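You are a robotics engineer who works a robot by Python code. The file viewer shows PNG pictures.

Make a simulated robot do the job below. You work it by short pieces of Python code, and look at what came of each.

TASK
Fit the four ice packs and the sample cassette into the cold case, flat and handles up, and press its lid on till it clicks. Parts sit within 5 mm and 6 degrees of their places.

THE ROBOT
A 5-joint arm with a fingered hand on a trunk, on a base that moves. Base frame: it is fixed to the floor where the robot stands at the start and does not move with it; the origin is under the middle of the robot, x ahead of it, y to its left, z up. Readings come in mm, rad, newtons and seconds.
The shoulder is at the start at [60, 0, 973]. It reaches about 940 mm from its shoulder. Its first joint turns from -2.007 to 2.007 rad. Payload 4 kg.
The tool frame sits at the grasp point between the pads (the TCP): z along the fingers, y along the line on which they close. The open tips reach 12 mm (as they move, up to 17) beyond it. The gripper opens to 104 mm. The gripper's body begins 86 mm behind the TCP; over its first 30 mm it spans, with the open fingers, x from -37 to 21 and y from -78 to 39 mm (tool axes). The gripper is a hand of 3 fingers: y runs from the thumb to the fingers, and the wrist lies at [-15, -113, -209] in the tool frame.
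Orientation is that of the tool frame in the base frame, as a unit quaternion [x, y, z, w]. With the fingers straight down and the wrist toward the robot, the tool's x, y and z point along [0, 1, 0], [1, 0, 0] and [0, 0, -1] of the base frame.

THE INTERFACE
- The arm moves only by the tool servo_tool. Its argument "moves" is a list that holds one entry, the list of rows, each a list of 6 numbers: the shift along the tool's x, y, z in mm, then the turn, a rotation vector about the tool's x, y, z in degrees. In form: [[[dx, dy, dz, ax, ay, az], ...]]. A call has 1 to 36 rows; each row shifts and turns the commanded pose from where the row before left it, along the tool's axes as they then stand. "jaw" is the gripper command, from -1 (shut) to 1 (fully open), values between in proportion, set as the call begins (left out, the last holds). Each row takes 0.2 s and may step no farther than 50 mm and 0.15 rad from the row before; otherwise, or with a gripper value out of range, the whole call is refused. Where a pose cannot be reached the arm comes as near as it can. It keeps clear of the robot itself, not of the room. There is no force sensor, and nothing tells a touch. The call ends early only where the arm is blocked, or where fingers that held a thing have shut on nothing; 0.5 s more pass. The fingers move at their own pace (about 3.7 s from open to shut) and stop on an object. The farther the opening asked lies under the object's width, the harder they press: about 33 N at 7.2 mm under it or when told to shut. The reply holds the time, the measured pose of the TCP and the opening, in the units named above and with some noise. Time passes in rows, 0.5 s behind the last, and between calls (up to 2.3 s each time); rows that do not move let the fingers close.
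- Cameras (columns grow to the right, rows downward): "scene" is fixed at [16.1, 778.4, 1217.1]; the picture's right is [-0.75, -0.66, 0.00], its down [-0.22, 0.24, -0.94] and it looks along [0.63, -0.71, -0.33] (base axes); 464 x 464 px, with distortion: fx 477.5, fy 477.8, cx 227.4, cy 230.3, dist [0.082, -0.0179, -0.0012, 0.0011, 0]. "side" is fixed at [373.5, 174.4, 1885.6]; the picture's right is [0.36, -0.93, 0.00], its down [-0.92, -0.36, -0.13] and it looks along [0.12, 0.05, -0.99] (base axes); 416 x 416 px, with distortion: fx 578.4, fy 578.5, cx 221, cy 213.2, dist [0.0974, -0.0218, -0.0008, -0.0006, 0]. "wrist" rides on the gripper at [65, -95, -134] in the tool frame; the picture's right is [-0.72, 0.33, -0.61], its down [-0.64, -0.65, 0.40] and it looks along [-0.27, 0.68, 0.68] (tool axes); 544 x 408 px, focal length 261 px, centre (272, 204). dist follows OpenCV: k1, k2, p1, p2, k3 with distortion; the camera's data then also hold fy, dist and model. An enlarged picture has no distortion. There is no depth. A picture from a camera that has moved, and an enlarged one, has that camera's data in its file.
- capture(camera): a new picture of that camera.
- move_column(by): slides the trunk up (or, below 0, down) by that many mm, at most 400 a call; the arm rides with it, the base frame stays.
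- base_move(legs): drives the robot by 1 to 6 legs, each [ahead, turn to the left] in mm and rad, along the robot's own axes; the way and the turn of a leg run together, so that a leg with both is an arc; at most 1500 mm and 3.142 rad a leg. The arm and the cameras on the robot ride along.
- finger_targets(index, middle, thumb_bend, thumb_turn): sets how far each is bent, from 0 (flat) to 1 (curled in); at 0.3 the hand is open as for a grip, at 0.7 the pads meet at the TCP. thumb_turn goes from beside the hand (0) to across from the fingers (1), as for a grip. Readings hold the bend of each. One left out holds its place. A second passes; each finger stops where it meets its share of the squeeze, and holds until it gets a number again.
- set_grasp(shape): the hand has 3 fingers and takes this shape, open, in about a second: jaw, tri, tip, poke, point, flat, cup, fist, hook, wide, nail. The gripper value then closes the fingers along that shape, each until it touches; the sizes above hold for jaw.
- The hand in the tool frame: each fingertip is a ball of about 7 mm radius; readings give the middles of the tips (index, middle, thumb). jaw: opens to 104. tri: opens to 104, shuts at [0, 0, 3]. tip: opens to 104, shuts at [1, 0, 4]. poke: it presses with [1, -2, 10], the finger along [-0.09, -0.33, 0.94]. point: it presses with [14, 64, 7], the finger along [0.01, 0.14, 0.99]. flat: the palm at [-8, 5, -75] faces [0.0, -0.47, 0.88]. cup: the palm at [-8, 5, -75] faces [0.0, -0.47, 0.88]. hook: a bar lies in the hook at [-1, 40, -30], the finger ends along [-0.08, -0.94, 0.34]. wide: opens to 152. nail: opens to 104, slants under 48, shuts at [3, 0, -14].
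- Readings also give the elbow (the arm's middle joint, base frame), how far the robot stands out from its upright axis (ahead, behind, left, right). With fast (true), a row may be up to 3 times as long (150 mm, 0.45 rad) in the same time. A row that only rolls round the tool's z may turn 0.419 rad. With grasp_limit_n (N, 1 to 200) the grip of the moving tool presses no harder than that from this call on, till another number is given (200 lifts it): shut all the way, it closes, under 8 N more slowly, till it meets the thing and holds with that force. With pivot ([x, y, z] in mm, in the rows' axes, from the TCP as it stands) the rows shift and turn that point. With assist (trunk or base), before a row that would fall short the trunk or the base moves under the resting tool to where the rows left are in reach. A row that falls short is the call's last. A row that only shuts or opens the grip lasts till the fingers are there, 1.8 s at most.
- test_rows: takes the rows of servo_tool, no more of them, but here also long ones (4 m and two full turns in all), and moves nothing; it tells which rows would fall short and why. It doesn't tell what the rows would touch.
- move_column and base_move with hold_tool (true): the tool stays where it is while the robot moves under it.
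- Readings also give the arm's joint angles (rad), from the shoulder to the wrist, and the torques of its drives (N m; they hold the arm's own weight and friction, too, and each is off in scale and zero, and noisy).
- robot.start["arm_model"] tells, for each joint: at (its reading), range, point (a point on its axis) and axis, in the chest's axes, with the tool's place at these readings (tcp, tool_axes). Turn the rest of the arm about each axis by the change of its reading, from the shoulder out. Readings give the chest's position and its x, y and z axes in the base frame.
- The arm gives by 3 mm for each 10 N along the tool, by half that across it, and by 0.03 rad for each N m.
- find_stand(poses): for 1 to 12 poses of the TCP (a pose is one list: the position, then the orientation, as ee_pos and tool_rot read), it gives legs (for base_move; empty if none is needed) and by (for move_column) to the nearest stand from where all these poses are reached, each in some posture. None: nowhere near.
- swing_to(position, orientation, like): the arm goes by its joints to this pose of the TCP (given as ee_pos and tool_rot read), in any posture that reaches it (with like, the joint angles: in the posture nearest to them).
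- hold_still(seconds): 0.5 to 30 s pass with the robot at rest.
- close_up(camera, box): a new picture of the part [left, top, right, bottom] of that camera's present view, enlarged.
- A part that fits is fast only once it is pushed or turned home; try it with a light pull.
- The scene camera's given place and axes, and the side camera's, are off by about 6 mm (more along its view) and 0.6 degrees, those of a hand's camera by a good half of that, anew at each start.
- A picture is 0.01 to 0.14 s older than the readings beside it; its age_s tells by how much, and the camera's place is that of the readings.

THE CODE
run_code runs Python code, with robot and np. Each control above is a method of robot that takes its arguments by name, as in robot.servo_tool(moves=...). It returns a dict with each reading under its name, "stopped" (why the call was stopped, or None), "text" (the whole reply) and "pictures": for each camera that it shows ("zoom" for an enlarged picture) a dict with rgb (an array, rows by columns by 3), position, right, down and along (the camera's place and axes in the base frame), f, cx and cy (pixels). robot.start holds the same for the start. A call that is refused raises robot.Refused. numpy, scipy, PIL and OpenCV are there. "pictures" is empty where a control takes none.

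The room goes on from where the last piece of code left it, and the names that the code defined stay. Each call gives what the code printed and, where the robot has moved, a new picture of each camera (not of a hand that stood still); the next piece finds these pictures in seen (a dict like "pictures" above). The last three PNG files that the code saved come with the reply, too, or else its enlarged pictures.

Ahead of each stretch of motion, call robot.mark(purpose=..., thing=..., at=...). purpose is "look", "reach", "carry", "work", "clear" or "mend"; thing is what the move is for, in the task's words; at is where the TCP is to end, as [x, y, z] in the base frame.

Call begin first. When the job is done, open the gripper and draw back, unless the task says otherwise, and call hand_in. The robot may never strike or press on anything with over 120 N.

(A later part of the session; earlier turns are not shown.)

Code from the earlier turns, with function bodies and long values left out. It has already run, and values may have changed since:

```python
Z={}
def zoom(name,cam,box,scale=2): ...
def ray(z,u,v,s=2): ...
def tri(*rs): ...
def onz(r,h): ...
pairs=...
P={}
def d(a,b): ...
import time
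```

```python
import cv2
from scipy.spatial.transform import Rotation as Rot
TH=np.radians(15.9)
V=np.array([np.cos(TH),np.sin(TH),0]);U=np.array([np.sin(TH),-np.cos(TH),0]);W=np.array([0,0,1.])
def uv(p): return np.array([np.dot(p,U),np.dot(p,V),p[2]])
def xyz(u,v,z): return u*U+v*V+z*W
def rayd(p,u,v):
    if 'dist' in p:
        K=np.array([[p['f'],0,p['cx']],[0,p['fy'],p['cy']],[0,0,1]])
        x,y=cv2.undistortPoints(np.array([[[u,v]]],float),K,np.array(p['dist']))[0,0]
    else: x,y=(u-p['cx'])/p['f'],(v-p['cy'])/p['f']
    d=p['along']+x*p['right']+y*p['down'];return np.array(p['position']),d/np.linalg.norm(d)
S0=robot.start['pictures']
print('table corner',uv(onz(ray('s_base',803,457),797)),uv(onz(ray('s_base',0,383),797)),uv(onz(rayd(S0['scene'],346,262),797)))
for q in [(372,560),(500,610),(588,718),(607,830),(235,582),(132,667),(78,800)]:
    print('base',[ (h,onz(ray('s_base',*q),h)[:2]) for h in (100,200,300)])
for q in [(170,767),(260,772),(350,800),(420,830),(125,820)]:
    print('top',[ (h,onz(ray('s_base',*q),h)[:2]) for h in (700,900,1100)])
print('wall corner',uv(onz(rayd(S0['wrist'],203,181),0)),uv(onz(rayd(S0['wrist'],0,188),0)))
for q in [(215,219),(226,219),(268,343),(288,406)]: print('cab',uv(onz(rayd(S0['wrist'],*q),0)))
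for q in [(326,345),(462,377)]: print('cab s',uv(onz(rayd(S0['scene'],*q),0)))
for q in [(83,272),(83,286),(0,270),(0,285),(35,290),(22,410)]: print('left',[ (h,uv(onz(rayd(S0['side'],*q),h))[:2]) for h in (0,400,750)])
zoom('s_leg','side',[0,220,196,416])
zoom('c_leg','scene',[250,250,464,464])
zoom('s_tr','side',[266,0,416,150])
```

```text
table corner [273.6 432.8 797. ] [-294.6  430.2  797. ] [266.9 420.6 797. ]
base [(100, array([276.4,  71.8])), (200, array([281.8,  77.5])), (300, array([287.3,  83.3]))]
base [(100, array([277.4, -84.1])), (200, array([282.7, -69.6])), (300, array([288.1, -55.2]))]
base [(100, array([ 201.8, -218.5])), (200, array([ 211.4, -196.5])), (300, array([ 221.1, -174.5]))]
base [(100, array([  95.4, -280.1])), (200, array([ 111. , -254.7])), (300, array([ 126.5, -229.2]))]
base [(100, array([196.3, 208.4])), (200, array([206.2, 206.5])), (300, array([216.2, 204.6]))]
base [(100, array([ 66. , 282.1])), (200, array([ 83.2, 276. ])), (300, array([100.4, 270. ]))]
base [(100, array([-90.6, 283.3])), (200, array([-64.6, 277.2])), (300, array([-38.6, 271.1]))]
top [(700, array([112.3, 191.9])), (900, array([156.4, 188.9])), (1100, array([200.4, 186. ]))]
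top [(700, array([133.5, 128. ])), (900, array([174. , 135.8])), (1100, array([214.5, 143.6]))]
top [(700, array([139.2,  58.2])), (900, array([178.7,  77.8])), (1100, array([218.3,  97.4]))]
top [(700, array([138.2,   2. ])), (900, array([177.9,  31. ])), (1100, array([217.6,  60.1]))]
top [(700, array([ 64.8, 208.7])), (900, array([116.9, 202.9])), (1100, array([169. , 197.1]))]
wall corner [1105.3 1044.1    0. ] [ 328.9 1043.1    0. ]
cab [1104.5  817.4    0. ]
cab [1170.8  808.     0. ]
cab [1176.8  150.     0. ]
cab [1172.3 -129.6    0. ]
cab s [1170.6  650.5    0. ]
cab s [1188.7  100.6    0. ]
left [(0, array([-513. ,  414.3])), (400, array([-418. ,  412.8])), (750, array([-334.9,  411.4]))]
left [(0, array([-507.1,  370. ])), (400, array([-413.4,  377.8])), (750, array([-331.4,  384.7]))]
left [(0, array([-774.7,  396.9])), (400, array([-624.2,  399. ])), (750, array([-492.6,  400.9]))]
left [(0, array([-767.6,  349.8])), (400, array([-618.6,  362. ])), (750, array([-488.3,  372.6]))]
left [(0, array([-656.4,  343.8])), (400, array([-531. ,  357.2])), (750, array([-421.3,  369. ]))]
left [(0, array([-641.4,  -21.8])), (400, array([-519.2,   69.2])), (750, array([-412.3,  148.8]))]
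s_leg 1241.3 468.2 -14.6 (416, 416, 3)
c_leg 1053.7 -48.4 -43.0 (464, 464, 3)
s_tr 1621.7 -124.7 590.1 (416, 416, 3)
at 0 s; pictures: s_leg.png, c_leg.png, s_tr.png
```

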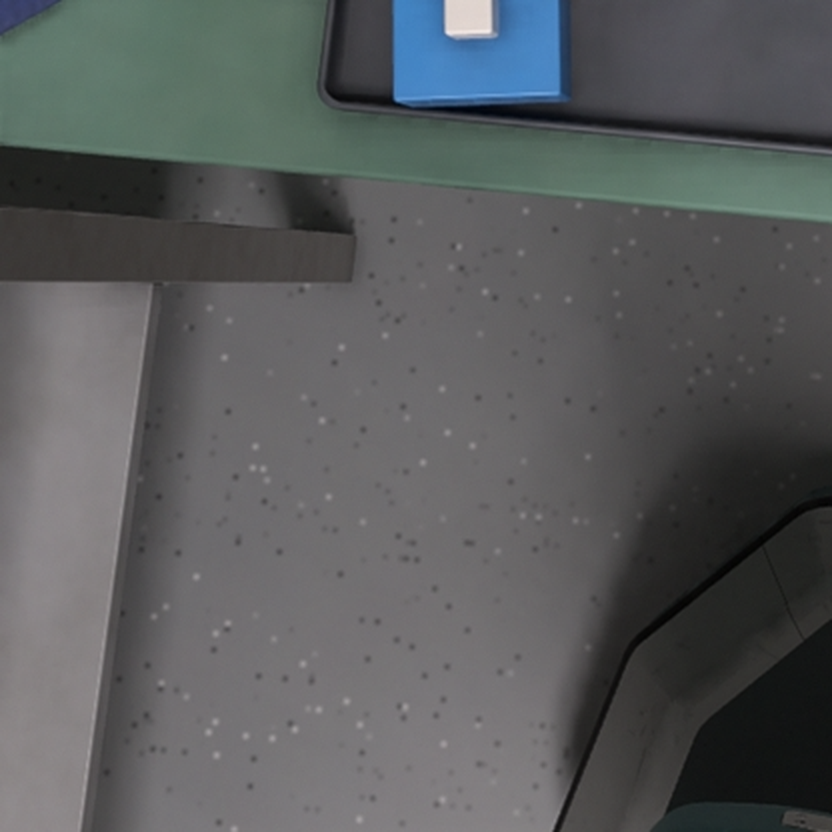

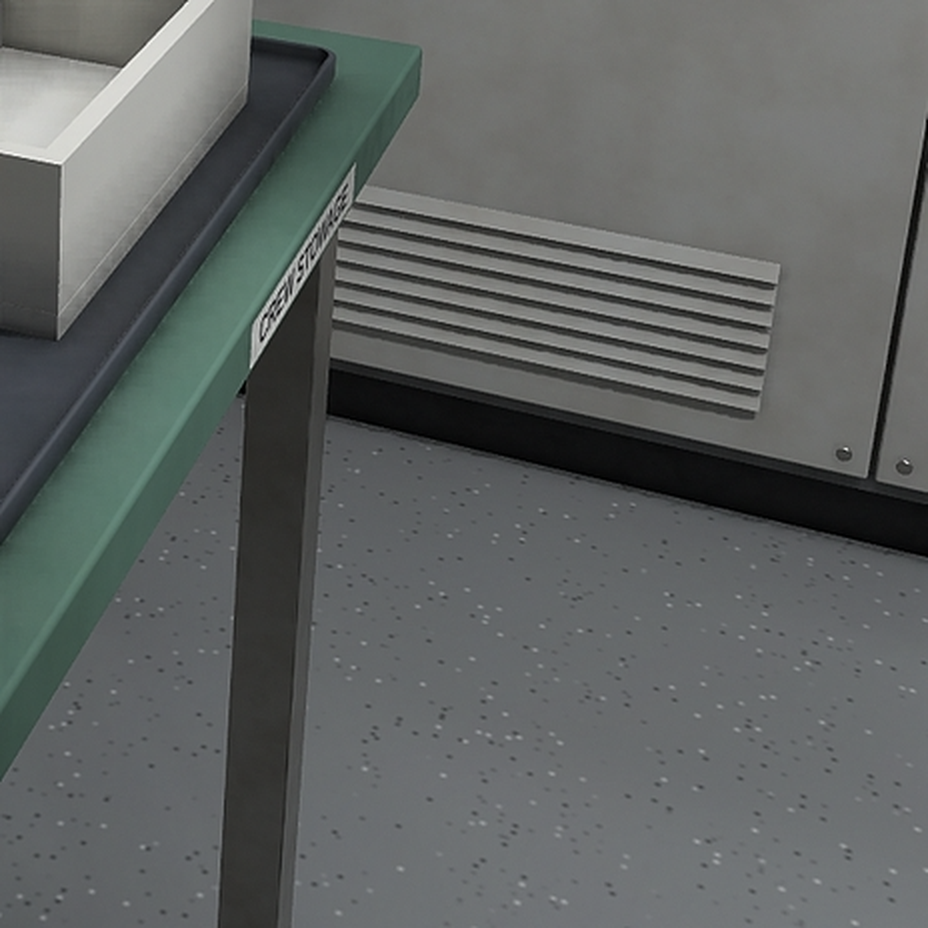

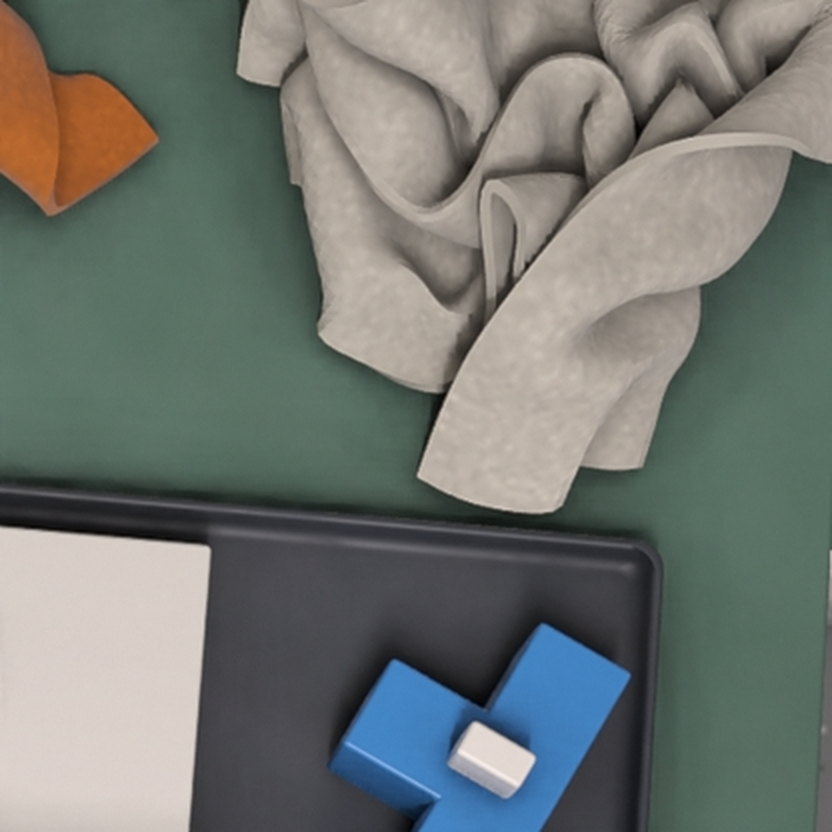

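```python
lib='''
import numpy as np, cv2
from PIL import Image
from scipy.spatial.transform import Rotation as Rot
from scipy.optimize import least_squares
from scipy import ndimage as ndi
TH=np.radians(15.9)
V=np.array([np.cos(TH),np.sin(TH),0]);U=np.array([np.sin(TH),-np.cos(TH),0]);W=np.array([0,0,1.])
TB=np.array([U,V,W])   # base -> table frame
def orth(M):
    a,_,b=np.linalg.svd(M);return a@b
def camof(z):
    return dict(o=TB@np.array(z['position'],float),R=orth(np.array([TB@z['right'],TB@z['down'],TB@z['along']])))
def corr(c,x):
    return dict(o=c['o']+x[:3],R=c['R']@Rot.from_rotvec(np.radians(x[3:6])).as_matrix().T)
def mosaic(cam,box,mag=6):
    n={'side':416,'scene':464}[cam];f0={'side':578.4,'scene':477.5}[cam]
    t=int(np.ceil(n/mag));F=f0*mag
    l,tp,r,b=[int(round(q)) for q in box];l=max(l,0);tp=max(tp,0);r=min(r,n);b=min(b,n)
    def st(a,b):
        if b-a<=t: return [int(np.clip((a+b-t)//2,0,n-t))]
        k=int(np.ceil((b-a-t)/(t-7)))+1;return [int(round(q)) for q in np.linspace(a,b-t,k)]
    zs=[robot.close_up(camera=cam,box=[x,y,x+t,y+t])['pictures']['zoom'] for y in st(tp,b) for x in st(l,r)]
    x0=min(-z['cx']/z['f'] for z in zs);x1=max((n-z['cx'])/z['f'] for z in zs)
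    y0=min(-z['cy']/z['f'] for z in zs);y1=max((n-z['cy'])/z['f'] for z in zs)
    w,h=int((x1-x0)*F),int((y1-y0)*F);cx,cy=-x0*F,-y0*F
    acc=np.zeros((h,w,3),np.float32);ws=np.zeros((h,w),np.float32)
    e=np.minimum(np.arange(n),np.arange(n)[::-1]);e=np.clip((e-2)/20,0,1);wt=np.outer(e,e).astype(np.float32)
    for z in zs:
        s=F/z['f'];M=np.array([[s,0,cx+s*(.5-z['cx'])-.5],[0,s,cy+s*(.5-z['cy'])-.5]])
        a=cv2.warpAffine(z['rgb'].astype(np.float32),M,(w,h),flags=cv2.INTER_CUBIC);k=cv2.warpAffine(wt,M,(w,h))
        acc+=a*k[...,None];ws+=k
    rgb=np.clip(acc/np.maximum(ws,1e-6)[...,None],0,255).astype(np.uint8)
    return dict(rgb=rgb,f=F,cx=cx,cy=cy,cam=cam,c0=camof(zs[0]))
def proj(im,c,P):
    q=(np.atleast_2d(P)-c['o'])@c['R'].T
    return np.stack([im['cx']+im['f']*q[:,0]/q[:,2],im['cy']+im['f']*q[:,1]/q[:,2]],1)
def unproj(im,c,px,h):
    d=c['R'].T@np.array([(px[0]-im['cx'])/im['f'],(px[1]-im['cy'])/im['f'],1]);return c['o']+d*(h-c['o'][2])/d[2]
def prism(poly,z0,z1,r,bottom=True):
    # ccw polygon -> edges (a,b,n1,n2,r)
    poly=np.array(poly,float);E=[];n=len(poly)
    for i in range(n):
        a,b,c=poly[i],poly[(i+1)%n],poly[(i+2)%n]
        d=(b-a)/np.linalg.norm(b-a);d2=(c-b)/np.linalg.norm(c-b)
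        m=np.array([d[1],-d[0],0]);m2=np.array([d2[1],-d2[0],0])
        E.append((np.r_[a,z1],np.r_[b,z1],m,W,r))
        if bottom:E.append((np.r_[a,z0],np.r_[b,z0],m,-W,r))
        if d[0]*d2[1]-d[1]*d2[0]>0:E.append((np.r_[b,z0],np.r_[b,z1],m,m2,r))
    return E
def rect(a,b,c=(0,0)): return np.array([[-a,-b],[a,-b],[a,b],[-a,b]])/2+np.array(c)
def bx(p,z0,z1): return (np.r_[p.min(0),z0],np.r_[p.max(0),z1])
def model(name,D):
    c,g,h=D['c'],D['g'],D['h'];w=c-g
    hz=(h,h+D['hh'])
    if name=='case':
        L,B=D['L'],D['B'];H=D['H'];t=D['t'];o=rect(L,B);i=rect(L-2*t,B-2*t)
        E=prism(o,0,H,0,False)
        for k in range(4):
            a,b=i[k],i[(k+1)%4];d=(b-a)/np.linalg.norm(b-a);m=-np.array([d[1],-d[0],0])
            E.append((np.r_[a,H-D['ch']],np.r_[b,H-D['ch']],m,(m+W)/2**.5,0))
        Bx=[bx(rect(L,t,(0,s*(B-t)/2)),0,H-D['ch']) for s in(1,-1)]+[bx(rect(t,B,(s*(L-t)/2,0)),0,H-D['ch']) for s in(1,-1)]
        t-=2;Bx+=[bx(rect(L,t,(0,s*(B-t)/2)),0,H) for s in(1,-1)]+[bx(rect(t,B,(s*(L-t)/2,0)),0,H) for s in(1,-1)]
        return E,Bx
    if name=='lid':
        o=rect(D['lL'],D['lB']);k=rect(D['kL'],D['kB'])
        return prism(o,D['l0'],D['l1'],D['r'])+prism(k,D['l1'],D['l1']+D['kh'],3,False),[bx(o,D['l0'],D['l1']),bx(k,D['l1'],D['l1']+D['kh'])]
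    if name=='log':
        o=rect(D['gw'],D['gw']);return prism(o,0,D['gh'],2,False),[bx(o,0,D['gh'])]
    k=rect(D['hw'],D['hl'])
    if name=='dom': rs=[rect(2*c-g,w)];o=rs[0]
    if name=='cas': rs=[rect(3*c-g,w)];o=rs[0]
    if name=='O': rs=[rect(2*c-g,2*c-g)];o=rs[0];k=rect(D['ho'],D['ho'])
    if name=='T':
        a=(3*c-g)/2;b=w/2;y=-D['ty']
        o=np.array([[-a,-b],[a,-b],[a,b],[b,b],[b,b+c],[-b,b+c],[-b,b],[-a,b]])+[0,y];rs=[rect(2*a,w,(0,y)),rect(w,w+c,(0,y+c/2))]
    if name=='S':
        e=g/2
        o=np.array([[e,-1.5*c+e],[c-e,-1.5*c+e],[c-e,.5*c-e],[-e,.5*c-e],[-e,1.5*c-e],[-c+e,1.5*c-e],[-c+e,-.5*c+e],[e,-.5*c+e]])
        rs=[rect(w,w+c,(c/2,-c/2)),rect(w,w+c,(-c/2,c/2)),rect(w+c,w)]
    return prism(o,0,h,D['r'])+prism(k,*hz,D['rh'],False),[bx(q,0,h) for q in rs]+[bx(k,*hz)]
def pose(x):
    # u,v,z,yaw,(tilt about u, about v) degrees
    R=Rot.from_euler('z',x[3],degrees=True).as_matrix()
    if len(x)>4:R=Rot.from_rotvec(np.radians([x[4],x[5],0])).as_matrix()@R
    return np.array(x[:3],float),R
def hidden(P,o,poses,D,grow=0.):
    hid=np.zeros(len(P),bool)
    for n,x in poses.items():
        t,R=pose(x);p=(P-t)@R;d=(o-P)@R;d=d/np.linalg.norm(d,axis=1)[:,None];d[np.abs(d)<1e-9]=1e-9
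        for lo,hi in model(n,D)[1]:
            a=(lo+.05-grow-p)/d;b=(hi-.05+grow-p)/d
            t0=np.minimum(a,b).max(1);t1=np.maximum(a,b).min(1);hid|=(t1>t0)&(t1>0)
    return hid
def earr(name,D):
    E=model(name,D)[0];return [np.array([e[i] for e in E],float) for i in range(5)]
def epts(name,x,D,o,idx,s):
    A,B,N1,N2,r=[q[idx] for q in earr(name,D)];t,R=pose(x)
    P=(A+(B-A)*s[:,None])@R.T+t;T=(B-A)@R.T;T/=np.linalg.norm(T,axis=1)[:,None];N1=N1@R.T;N2=N2@R.T
    v=o-P;v/=np.linalg.norm(v,axis=1)[:,None];f1=(v*N1).sum(1);f2=(v*N2).sum(1)
    sil=(f1*f2<0);m=np.cross(v,T);m/=np.linalg.norm(m,axis=1)[:,None];m*=np.sign((m*(N1+N2)).sum(1))[:,None]
    m=np.where(sil[:,None],m,(N1+N2)/2**.5)
    return P+r[:,None]*(m-N1-N2),T,sil,(f1>0)|(f2>0),P
def samples(name,poses,D,o,step=2.5):
    A,B,_,_,r=earr(name,D);idx=[];s=[]
    for i,L in enumerate(np.linalg.norm(B-A,axis=1)):
        m=r[i]+1.5;k=max(int((L-2*m)/step),1)+1;idx+=[i]*k;s+=list(np.linspace(m,L-m,k)/L)
    idx=np.array(idx);s=np.array(s);Q,T,sil,vis,P=epts(name,poses[name],D,o,idx,s)
    ok=vis&~hidden(P,o,poses,D)&~hidden(P,o,{k:v for k,v in poses.items() if k!=name},D,.6)
    return idx[ok],s[ok]
def match(im,c,name,poses,D,rng,thr=3.,step=2.5):
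    if 'sm' not in im: im['sm']=cv2.GaussianBlur(im['rgb'].astype(np.float32),(0,0),1.0)
    idx,s=samples(name,poses,D,c['o'],step)
    if len(idx)==0:return None
    Q,T,sil,_,_=epts(name,poses[name],D,c['o'],idx,s)
    p=proj(im,c,Q);t=proj(im,c,Q+T)-p;ln=np.linalg.norm(t,axis=1);t/=ln[:,None];n=np.stack([t[:,1],-t[:,0]],1)
    h,w=im['rgb'].shape[:2];ks=np.arange(-rng-1,rng+1.01,.5)
    prof=0
    for a in(-2,0,2):
        q=p[:,None]+ks[None,:,None]*n[:,None]+a*t[:,None]-.5
        prof=prof+np.stack([ndi.map_coordinates(im['sm'][...,k],[q[...,1],q[...,0]],order=1,mode='nearest') for k in range(3)],-1)/3
    g=np.linalg.norm(prof[:,4:]-prof[:,:-4],axis=2)/2;kk=ks[2:-2]
    loc=np.zeros_like(g,bool);loc[:,1:-1]=(g[:,1:-1]>=g[:,2:])&(g[:,1:-1]>=g[:,:-2])
    sc=g*loc*np.exp(-.5*(kk/(rng*.8))**2);j=np.clip(sc.argmax(1),1,len(kk)-2);i=np.arange(len(j))
    a,b,cc=g[i,j-1],g[i,j],g[i,j+1];off=kk[j]+.5*np.clip(.5*(a-cc)/np.minimum(a-2*b+cc,-1e-6),-1,1)
    ok=loc[i,j]&(b>thr)&(p[:,0]>rng+6)&(p[:,1]>rng+6)&(p[:,0]<w-rng-6)&(p[:,1]<h-rng-6)&(ln>.35*ln.max())
    if name in('dom','S','T','O','cas'):
        def own(col):
            R_,G_,B_=col.T
            return (R_>1.35*G_)&(G_>1.3*B_) if name=='cas' else (B_>1.5*R_+5)&(B_>1.15*G_)
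        ok&=own(prof[i,np.clip(j+2-6,0,len(ks)-1)])|own(prof[i,np.clip(j+2+6,0,len(ks)-1)])
    if 'mask' in im:
        ok&=~im['mask'][np.clip(p[:,1].astype(int),0,h-1),np.clip(p[:,0].astype(int),0,w-1)]
    if ok.sum()==0:return None
    return dict(im=im,name=name,idx=idx[ok],s=s[ok],q=(p+off[:,None]*n)[ok],n=n[ok],w=(np.where(sil,1,.4)*np.clip(b/10,.3,1))[ok])
def mres(m,c,x,D):
    Q=epts(m['name'],x,D,c['o'],m['idx'],m['s'])[0]
    return ((proj(m['im'],c,Q)-m['q'])*m['n']).sum(1)*m['w']
def draw(im,c,poses,D,fn,names=None,ms=(),crop=None,scale=1,pts=None):
    a=cv2.resize(im['rgb'],None,fx=scale,fy=scale,interpolation=cv2.INTER_CUBIC if scale>1 else cv2.INTER_AREA).copy()
    for n in (poses if names is None else names):
        idx,s=samples(n,poses,D,c['o'],2)
        if len(idx):
            for p in proj(im,c,epts(n,poses[n],D,c['o'],idx,s)[0])*scale-.5: cv2.circle(a,(int(p[0]*8),int(p[1]*8)),7,(255,255,0),-1,cv2.LINE_AA,3)
    for m in ms:
        if m and m['im'] is im:
            for p in m['q']*scale-.5: cv2.circle(a,(int(p[0]*8),int(p[1]*8)),7,(255,0,60),-1,cv2.LINE_AA,3)
    if pts is not None:
        for P,r in pts:
            p=proj(im,c,P)[0]*scale-.5;rr=r*im['f']*scale/((P-c['o'])@c['R'][2]);cv2.circle(a,(int(p[0]*8),int(p[1]*8)),int(rr*8),(0,255,0),1,cv2.LINE_AA,3)
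    if crop is not None:
        l,t,r,b=[max(int(q*scale),0) for q in crop];a=a[t:b,l:r]
    Image.fromarray(a).save(fn)
'''
open('lib.py','w').write(lib);exec(lib)
t0=time.time()
M0={'side':mosaic('side',[80,75,390,265]),'scene':mosaic('scene',[40,222,315,418])}
print(time.time()-t0,[m['rgb'].shape for m in M0.values()])
Image.fromarray(M0['side']['rgb']).save('m1.png');Image.fromarray(M0['scene']['rgb']).save('m2.png')
```

```text
24.145229816436768 [(1136, 1850, 3), (1167, 1639, 3)]
at 0 s; pictures: m1.png, m2.png
```

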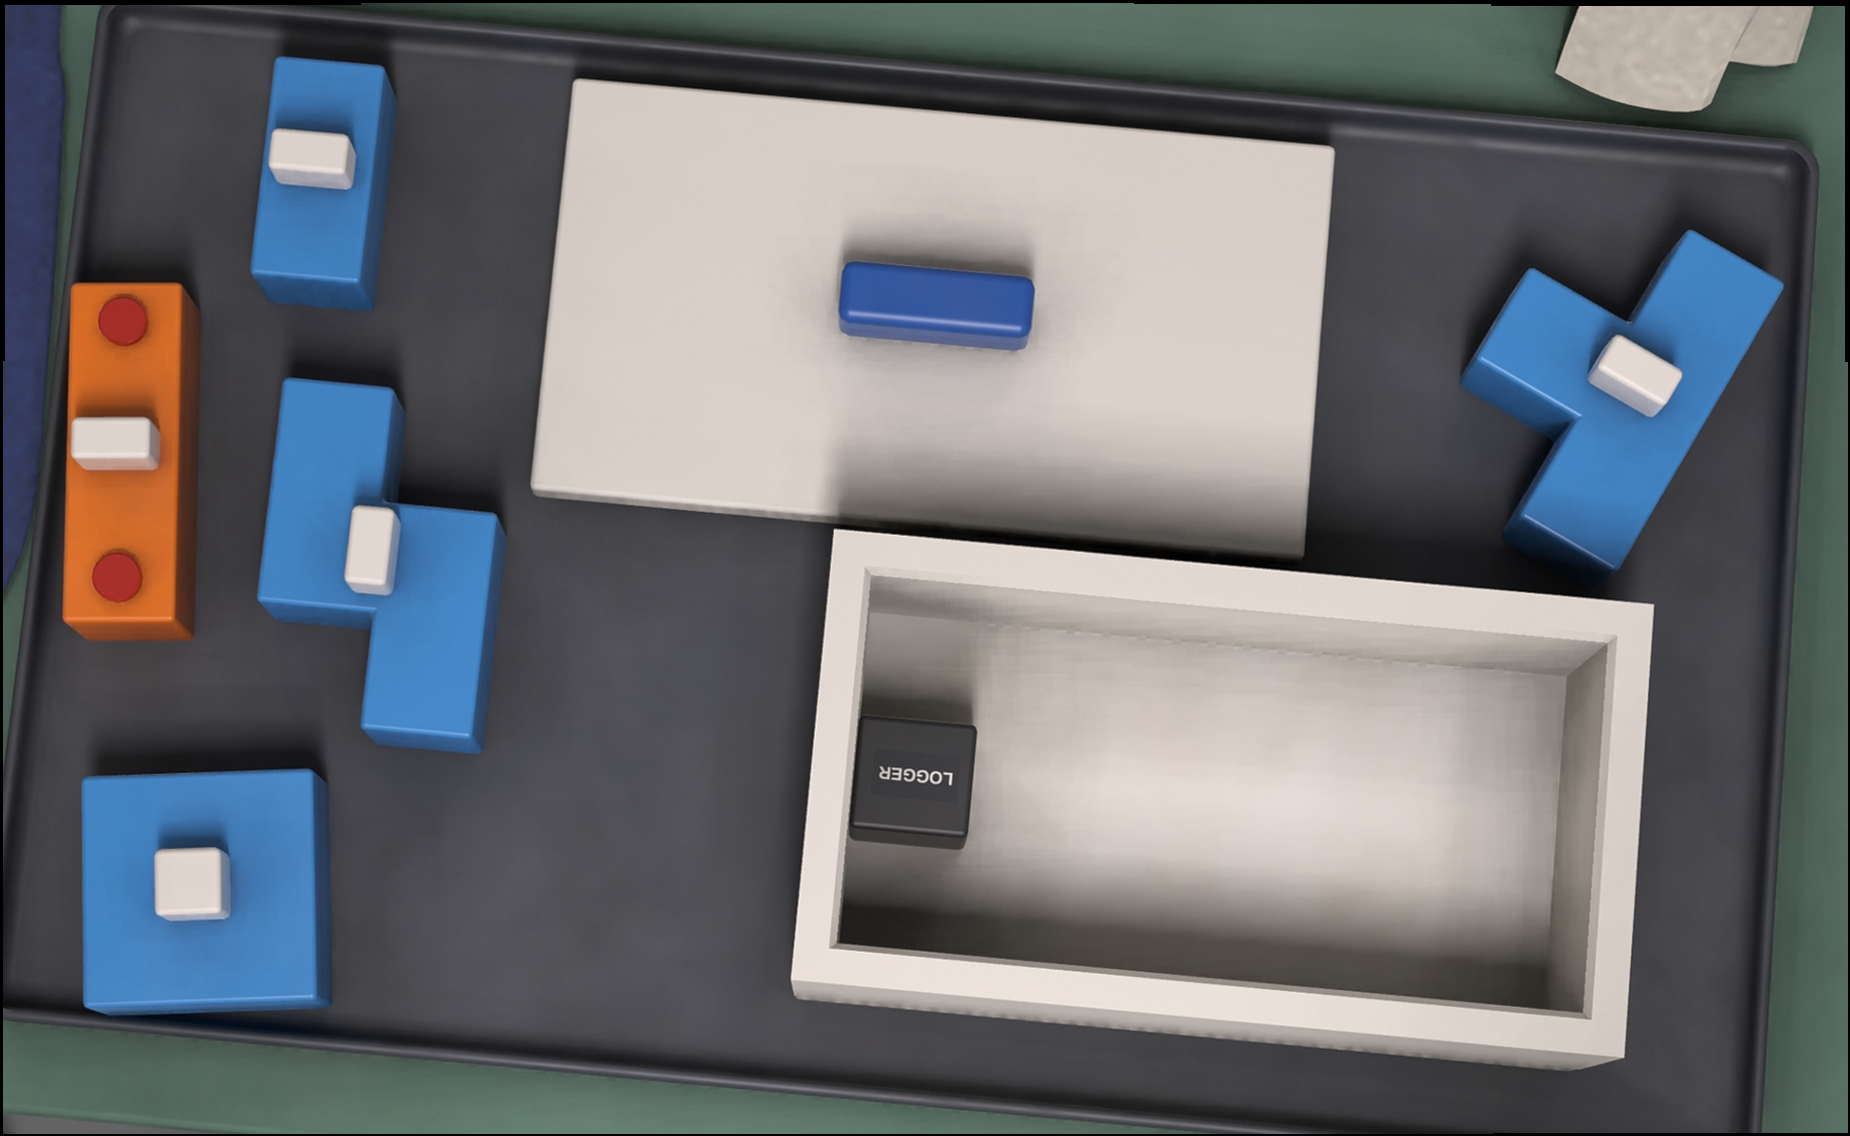

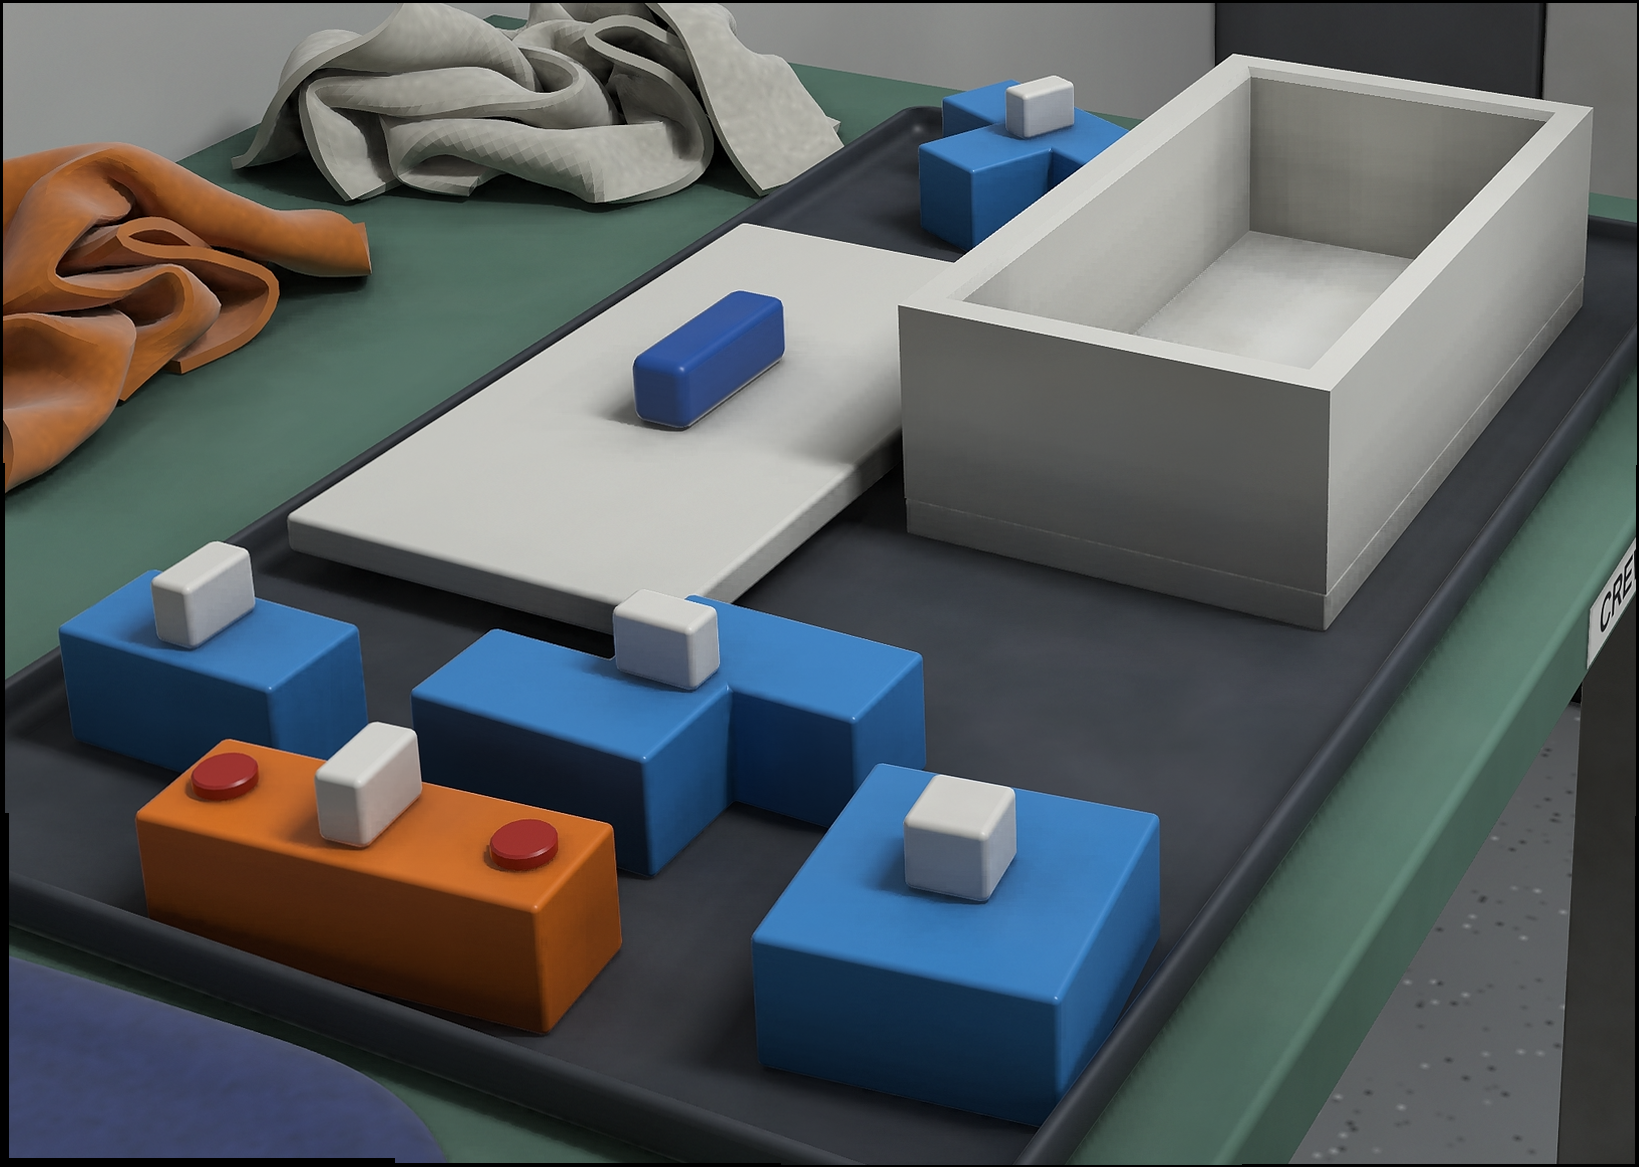

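```python
C0={k:M0[k]['c0'] for k in M0}
def zim(n): z=Z[n];return dict(f=z['f'],cx=z['cx'],cy=z['cy'])
def toolpose(r): return TB@np.array(r['ee_pos']),TB@Rot.from_quat(r['tool_rot']).as_matrix()
def tips(r): p,R=toolpose(r);return p+np.array(r['fingertips'])@R.T
keys=list(pairs)
top=[k for k in keys if k[:3] in('dom','cas','S_F','S_M','S_N','O_F','O_N','T_s','T_i','T_t') and not k.endswith('b') and not k.startswith('case')]
rim=['case_FL','case_NL','case_FR','case_NR']
tipobs=[('scene',zim('c_hand'),tips(robot.start)[i],np.array(q)/2) for i,q in enumerate([(257,683),(311,684),(490,748)])]
def prior(x): return np.r_[x[:3]/4,x[3:6]/.35,x[6:9]/4,x[9:12]/.35]
def tipres(C,sig=2.):
    out=[]
    for cam,im,Pt,q in tipobs:
        out+=list((proj(im,C[cam],Pt)[0]-q)/im['f']*np.linalg.norm(Pt-C[cam]['o'])/sig)
    return np.array(out)
def f(x):
    C={'side':corr(C0['side'],x[:6]),'scene':corr(C0['scene'],x[6:12])};X=x[14:].reshape(-1,3);o=[prior(x),tipres(C)]
    for k,p in zip(keys,X):
        a,b=pairs[k]
        o+=[(proj(zim(a[0]),C['side'],p)[0]-np.array(a[1:])/2)/.7,(proj(zim(b[0]),C['scene'],p)[0]-np.array(b[1:])/2)/.7]
        if k in top:o.append([(p[2]-x[12])/.2])
        if k in rim:o.append([(p[2]-x[13])/.1])
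    return np.concatenate(o)
x0=np.r_[np.zeros(12),833,876,np.array([TB@P[k] for k in keys]).ravel()]
s=least_squares(f,x0);xc=s.x[:12];print(np.round(xc,2).tolist(),s.x[12:14],np.sqrt(np.mean(s.fun**2)))
Q=dict(zip(keys,s.x[14:].reshape(-1,3)))
C={'side':corr(C0['side'],xc[:6]),'scene':corr(C0['scene'],xc[6:12])};print(tipres(C,1))
for k in keys: print(k,Q[k])
z0=s.x[12]-33.5
D=dict(c=36.1,g=1.5,h=34,hh=18,hw=14,hl=24,ho=20,ty=9,r=1.,rh=2.,L=243.2,B=134.4,H=s.x[13]-z0,t=12,ch=2.5,lL=243.2,lB=134.4,l0=9,l1=19.5,kL=60,kB=20,kh=22,gw=34,gh=40)
mid=lambda *k:np.mean([Q[i][:2] for i in k],0)
PO={'case':np.r_[mid(*rim),z0,0],'dom':np.r_[mid('dom_FL','dom_NR'),z0,90.2],'cas':np.r_[mid('cas_FL','cas_NR'),z0,95.4],
 'S':np.r_[mid('S_FL','S_NR'),z0,0],'O':np.r_[mid('O_FL','O_NR'),z0,7.2],'lid':np.r_[mid('lid_FL','lid_FR')-[0,67],z0,0],
 'T':np.r_[unproj(M0['side'],C['side'],(1640,370),z0+52)[:2],z0,64.5]}
draw(M0['side'],C['side'],PO,D,'m1.png',scale=.8);draw(M0['scene'],C['scene'],PO,D,'m2.png',scale=.8)
```

```text
[0.82, -2.73, -0.19, 0.01, -0.0, -0.03, -0.5, 1.89, 1.02, 0.27, 0.17, 0.14] [834.1 875.5] 0.41234454840240753
[ 0.2  0.   0.1 -0.3 -0.1  0.1]
case_FL [-87.9 621.  875.5]
case_NL [-87.5 486.7 875.5]
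case_FR [155.9 621.5 875.5]
case_NR [156.1 487.  875.5]
case_NLb [-87.1 486.5 801.7]
case_floorFR [143.8 609.3 813.1]
dom_FL [-277.7  764.1  834.2]
dom_FR [-243.7  764.6  834. ]
dom_NL [-277.5  693.9  834.1]
dom_NR [-243.5  694.5  834.1]
cas_FL [-332.5  685.   834.2]
cas_FR [-298.6  688.4  834. ]
cas_NL [-322.4  579.   834.1]
cas_NR [-288.2  582.5  834.1]
cas_NRb [-288.4  582.4  800.9]
cas_NLb [-322.4  578.6  801.8]
S_FL [-263.2  661.3  834.2]
S_FR [-229.3  661.5  834.1]
S_ML [-263.5  591.4  834.1]
S_NL [-227.4  554.8  834.1]
S_NR [-193.5  554.8  834.1]
O_FL [-310.2  530.9  834.2]
O_FR [-240.5  540.3  834. ]
O_NL [-301.3  461.6  834.1]
O_NR [-231.2  470.5  834.1]
T_stem1 [119.6 733.4 834.2]
T_stem2 [106.1 703.2 834. ]
T_in [138.1 687.6 834. ]
T_top1 [168.  750.4 834.2]
lid_FL [-185.6  770.4  819.9]
lid_FR [ 57.9 771.2 819.8]
at 0 s; pictures: m1.png, m2.png
```

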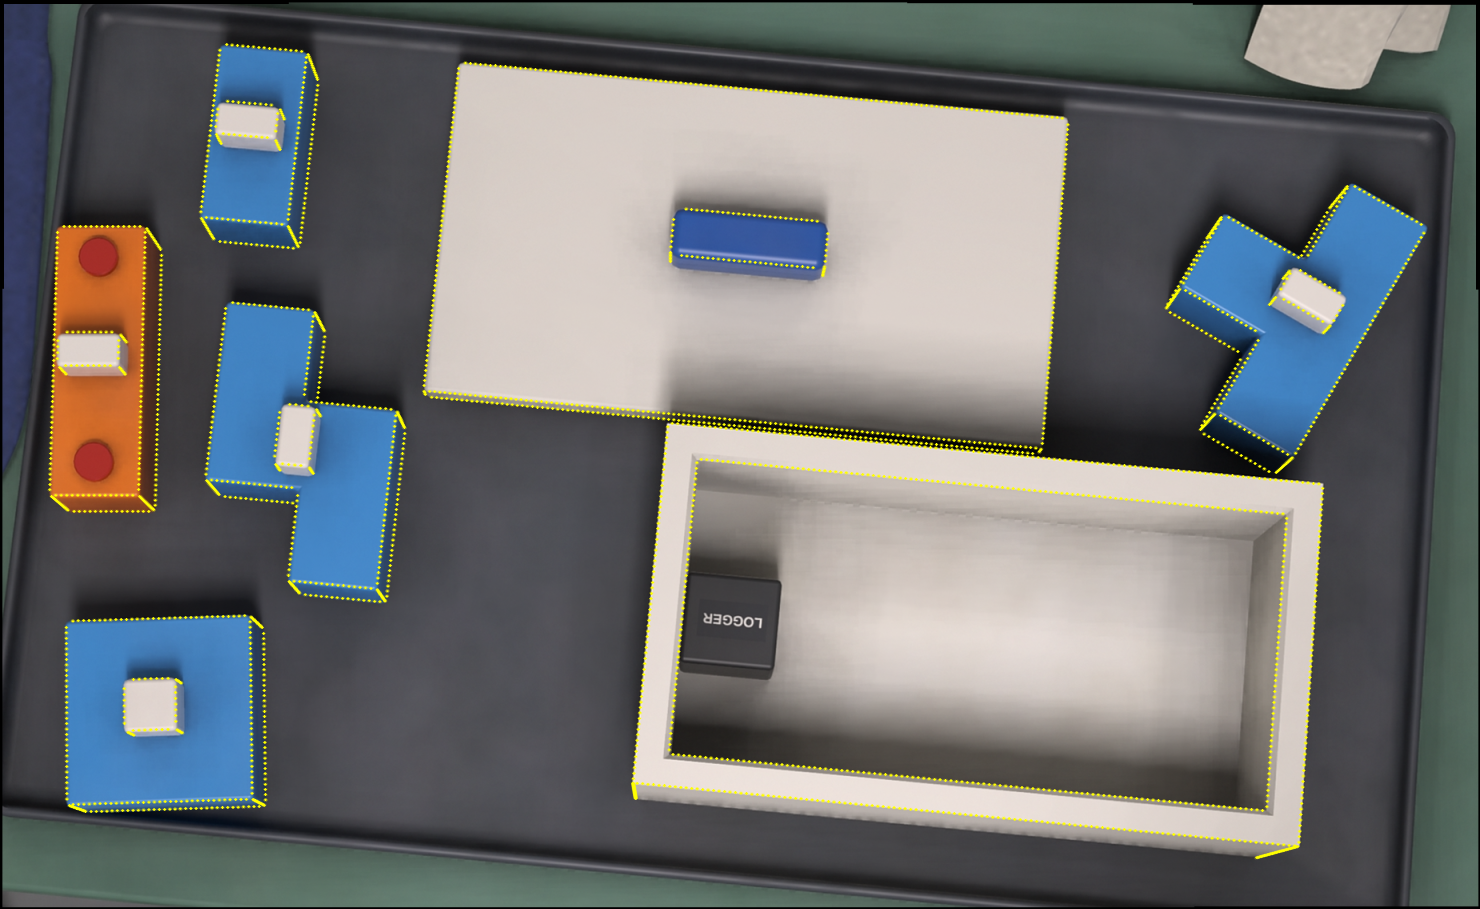

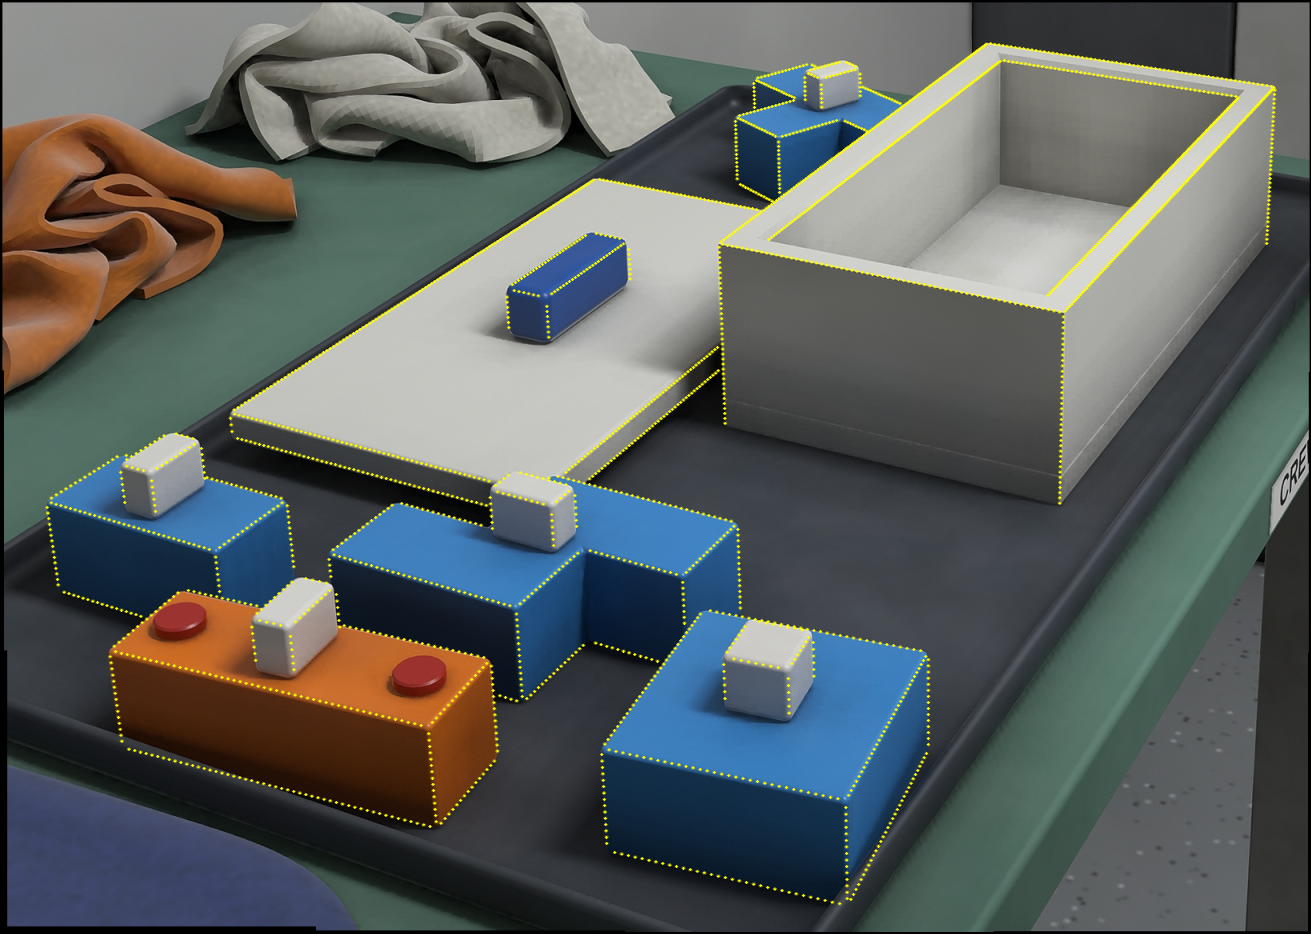

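```python
np.set_printoptions(precision=2)
names=['case','dom','cas','S','O','T','lid']
dk=['c','g','h','hh','hw','hl','ho','ty','L','B','H','t','ch','lL','lB','l0','l1','kL','kB','kh']
def unpack(x):
    C={'side':corr(C0['side'],x[:6]),'scene':corr(C0['scene'],x[6:12])}
    Dn=dict(D);Dn.update(zip(dk,x[13:13+len(dk)]));y=x[13+len(dk):].reshape(-1,3)
    return C,Dn,{n:np.array([a[0],a[1],x[12],a[2]]) for n,a in zip(names,y)}
xb=np.r_[xc,z0,[D[k] for k in dk],np.array([PO[n][[0,1,3]] for n in names]).ravel()]
def fb(x):
    C,Dn,po=unpack(x)
    return np.concatenate([prior(x)*3,tipres(C)*3]+[mres(m,C[m['im']['cam']],po[m['name']],Dn) for m in MS])
for rng in(6,4,3):
    C,D,PO=unpack(xb)
    MS=[m for m in (match(M0[k],C[k],n,PO,D,rng) for k in M0 for n in names) if m]
    s=least_squares(fb,xb,loss='soft_l1',f_scale=.7,x_scale='jac',max_nfev=25);xb=s.x
C,D,PO=unpack(xb)
print(xb[:13],np.median(abs(s.fun)));print({k:round(v,2) for k,v in D.items()})
for n in PO:print(n,PO[n])
# logger
for h in (835,845,850,855): print(h,[ (unproj(M0['side'],C['side'],q,h)-PO['case'][:3])[:2] for q in [(859,715),(978,726),(968,838),(850,827)]])
print([ (unproj(M0['side'],C['side'],q,813)-PO['case'][:3])[:2] for q in [(965,850),(852,840),(1567,675)]])
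draw(M0['side'],C['side'],PO,D,'m1.png',ms=MS,crop=(0,0,1000,1050))
AM=robot.start['arm_model'];JI=[0,1,3,5,6]
def fk(q):
    p=np.array(AM['tcp']);R=orth(np.array(AM['tool_axes']).T)
    for j,a in list(zip(JI,q))[::-1]:
        ax=np.array(AM['axis'][j]);M=Rot.from_rotvec(ax/np.linalg.norm(ax)*(a-AM['at'][j])).as_matrix();o=np.array(AM['point'][j])
        p=o+M@(p-o);R=M@R
    return p,R
print(np.round(Rot.from_quat(robot.start['tool_rot']).as_matrix().T,4).tolist())
p,R=fk([AM['at'][j] for j in JI]);print((R.T@AM['axis'][6]).tolist(),R.T@(np.array(AM['point'][5])-p))
```

```text
[  0.25  -3.11   0.06   0.     0.05  -0.03  -0.04   1.27   1.8    0.31   0.22   0.17 802.42] 0.14811811013173232
{'c': np.float64(36.19), 'g': np.float64(1.42), 'h': np.float64(33.32), 'hh': np.float64(18.51), 'hw': np.float64(12.95), 'hl': np.float64(24.19), 'ho': np.float64(20.05), 'ty': np.float64(9.05), 'r': 1.0, 'rh': 2.0, 'L': np.float64(243.33), 'B': np.float64(134.48), 'H': np.float64(74.19), 't': np.float64(12.19), 'ch': np.float64(3.09), 'lL': np.float64(243.04), 'lB': np.float64(134.24), 'l0': np.float64(8.04), 'l1': np.float64(18.96), 'kL': np.float64(59.92), 'kB': np.float64(18.83), 'kh': np.float64(22.54), 'gw': 34, 'gh': 40}
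case [ 32.64 553.46 802.42   0.11]
dom [-261.9   728.08  802.42   90.13]
cas [-311.62  632.9   802.42   95.57]
S [-229.44  607.27  802.42   -0.2 ]
O [-271.98  500.07  802.42    7.61]
T [150.4  698.24 802.42  64.27]
lid [-65.32 703.39 802.42   0.14]
835 [array([-109.64,   18.84]), array([-73.03,  18.91]), array([-72.94, -15.81]), array([-109.1 ,  -15.87])]
845 [array([-109.52,   17.24]), array([-73.26,  17.31]), array([-73.18, -17.08]), array([-108.99,  -17.14])]
850 [array([-109.47,   16.44]), array([-73.38,  16.51]), array([-73.29, -17.72]), array([-108.93,  -17.78])]
855 [array([-109.41,   15.64]), array([-73.5 ,  15.71]), array([-73.41, -18.36]), array([-108.88,  -18.41])]
[array([-73.01, -16.85]), array([-108.32,  -17.07]), array([109.73,  56.1 ])]
[[0.5622, 0.827, 0.0054], [0.827, -0.5622, -0.0017], [0.0017, 0.0054, -1.0]]
[-5.716976851634453e-05, 0.6018488358269956, 0.7986670116796535] [ -15.13 -113.44 -209.17]
at 0 s; pictures: m1.png
```

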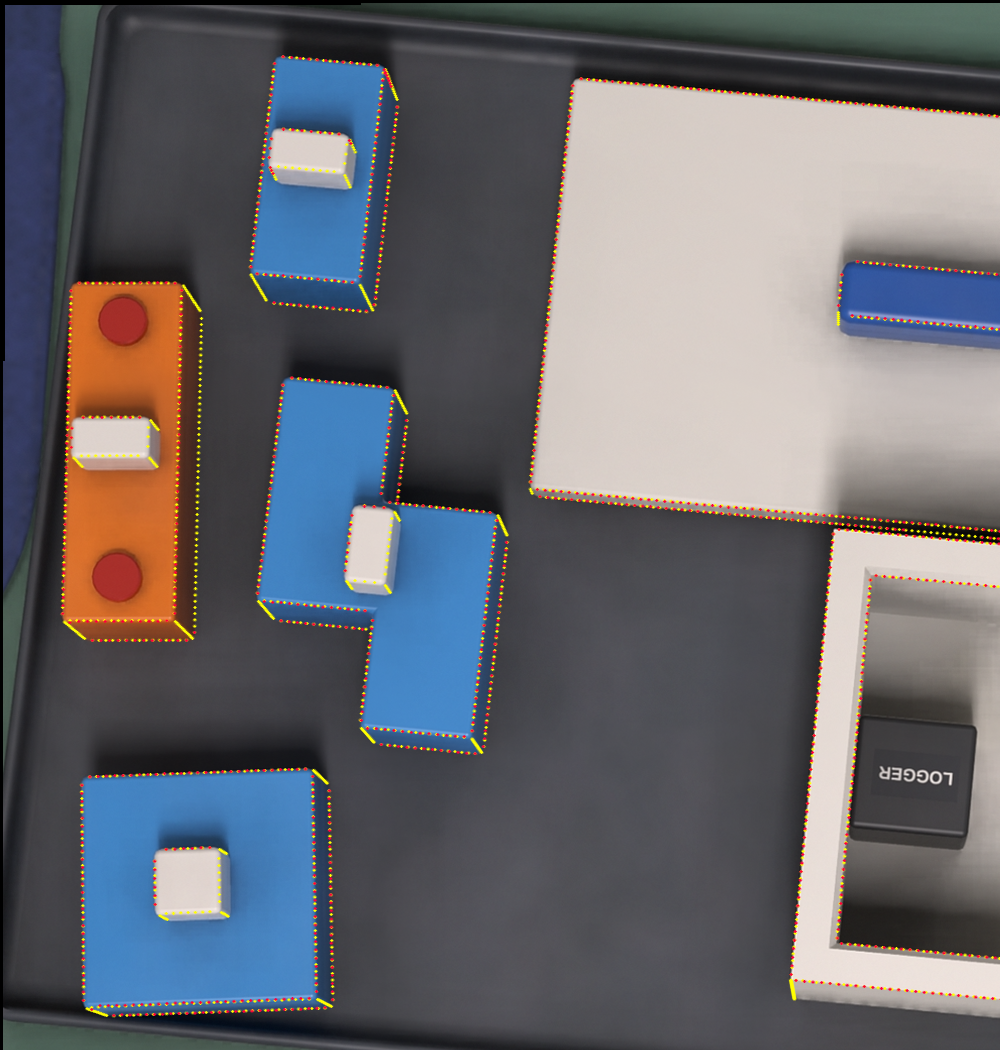

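```python
lib=lib.replace("def prism(poly,z0,z1,r,bottom=True):","def prism(poly,z0,z1,r,bottom=True,tp=0.):")
lib=lib.replace("""        if bottom:E.append((np.r_[a,z0],np.r_[b,z0],m,-W,r))
        if d[0]*d2[1]-d[1]*d2[0]>0:E.append((np.r_[b,z0],np.r_[b,z1],m,m2,r))""","""        d0=(a-poly[i-1])/np.linalg.norm(a-poly[i-1]);m0=np.array([d0[1],-d0[0],0])
        if bottom:E.append((np.r_[a,z0]-tp*(m+m0),np.r_[b,z0]-tp*(m+m2),m,-W,r))
        if d[0]*d2[1]-d[1]*d2[0]>0:E.append((np.r_[b,z0]-tp*(m+m2),np.r_[b,z1],m,m2,r))""")
lib=lib.replace("return prism(o,0,h,D['r'])+prism(k,*hz,D['rh'],False),[bx(q,0,h) for q in rs]+[bx(k,*hz)]",
 "ins=lambda q:q-np.sign(q-q.mean(0))*max(D['tp'],0)\n    return prism(o,0,h,D['r'],True,D['tp'])+prism(k,*hz,D['rh'],False),[bx(q,h-2,h) for q in rs]+[bx(ins(q),0,h) for q in rs]+[bx(k,*hz)]")
lib=lib.replace("(R_>1.35*G_)&(G_>1.3*B_)","(R_>1.35*G_)&(G_>1.1*B_)")
open('lib.py','w').write(lib);exec(lib)
D['tp']=.7;dk.append('tp')
xb=np.r_[xb[:13],[D[k] for k in dk],np.array([PO[n][[0,1,3]] for n in names]).ravel()]
for rng in(5,3):
    C,D,PO=unpack(xb)
    MS=[m for m in (match(M0[k],C[k],n,PO,D,rng) for k in M0 for n in names) if m]
    s=least_squares(fb,xb,loss='soft_l1',f_scale=.7,x_scale='jac',max_nfev=25);xb=s.x
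C,D,PO=unpack(xb)
print(xb[:13],np.median(abs(s.fun)));print({k:round(float(v),2) for k,v in D.items()})
for n in PO:print(n,PO[n])
draw(M0['scene'],C['scene'],PO,D,'m1.png',ms=MS,crop=(0,450,1200,1160))
```

```text
[  0.51  -3.76  -0.21   0.03   0.1   -0.03  -0.29   1.13   2.2    0.31   0.23   0.17 802.62] 0.1448884380283525
{'c': 36.2, 'g': 1.26, 'h': 33.45, 'hh': 18.62, 'hw': 12.99, 'hl': 24.2, 'ho': 20.07, 'ty': 8.97, 'r': 1.0, 'rh': 2.0, 'L': 243.16, 'B': 134.41, 'H': 74.33, 't': 12.18, 'ch': 3.09, 'lL': 242.92, 'lB': 134.21, 'l0': 8.24, 'l1': 19.1, 'kL': 59.88, 'kB': 18.82, 'kh': 22.53, 'gw': 34.0, 'gh': 40.0, 'tp': 0.27}
case [ 31.94 553.22 802.62   0.1 ]
dom [-262.44  727.8   802.62   90.19]
cas [-312.13  632.62  802.62   95.62]
S [-229.97  606.99  802.62   -0.2 ]
O [-272.48  499.83  802.62    7.58]
T [149.53 697.85 802.62  64.26]
lid [-66.   703.12 802.62   0.13]
at 0 s; pictures: m1.png
```

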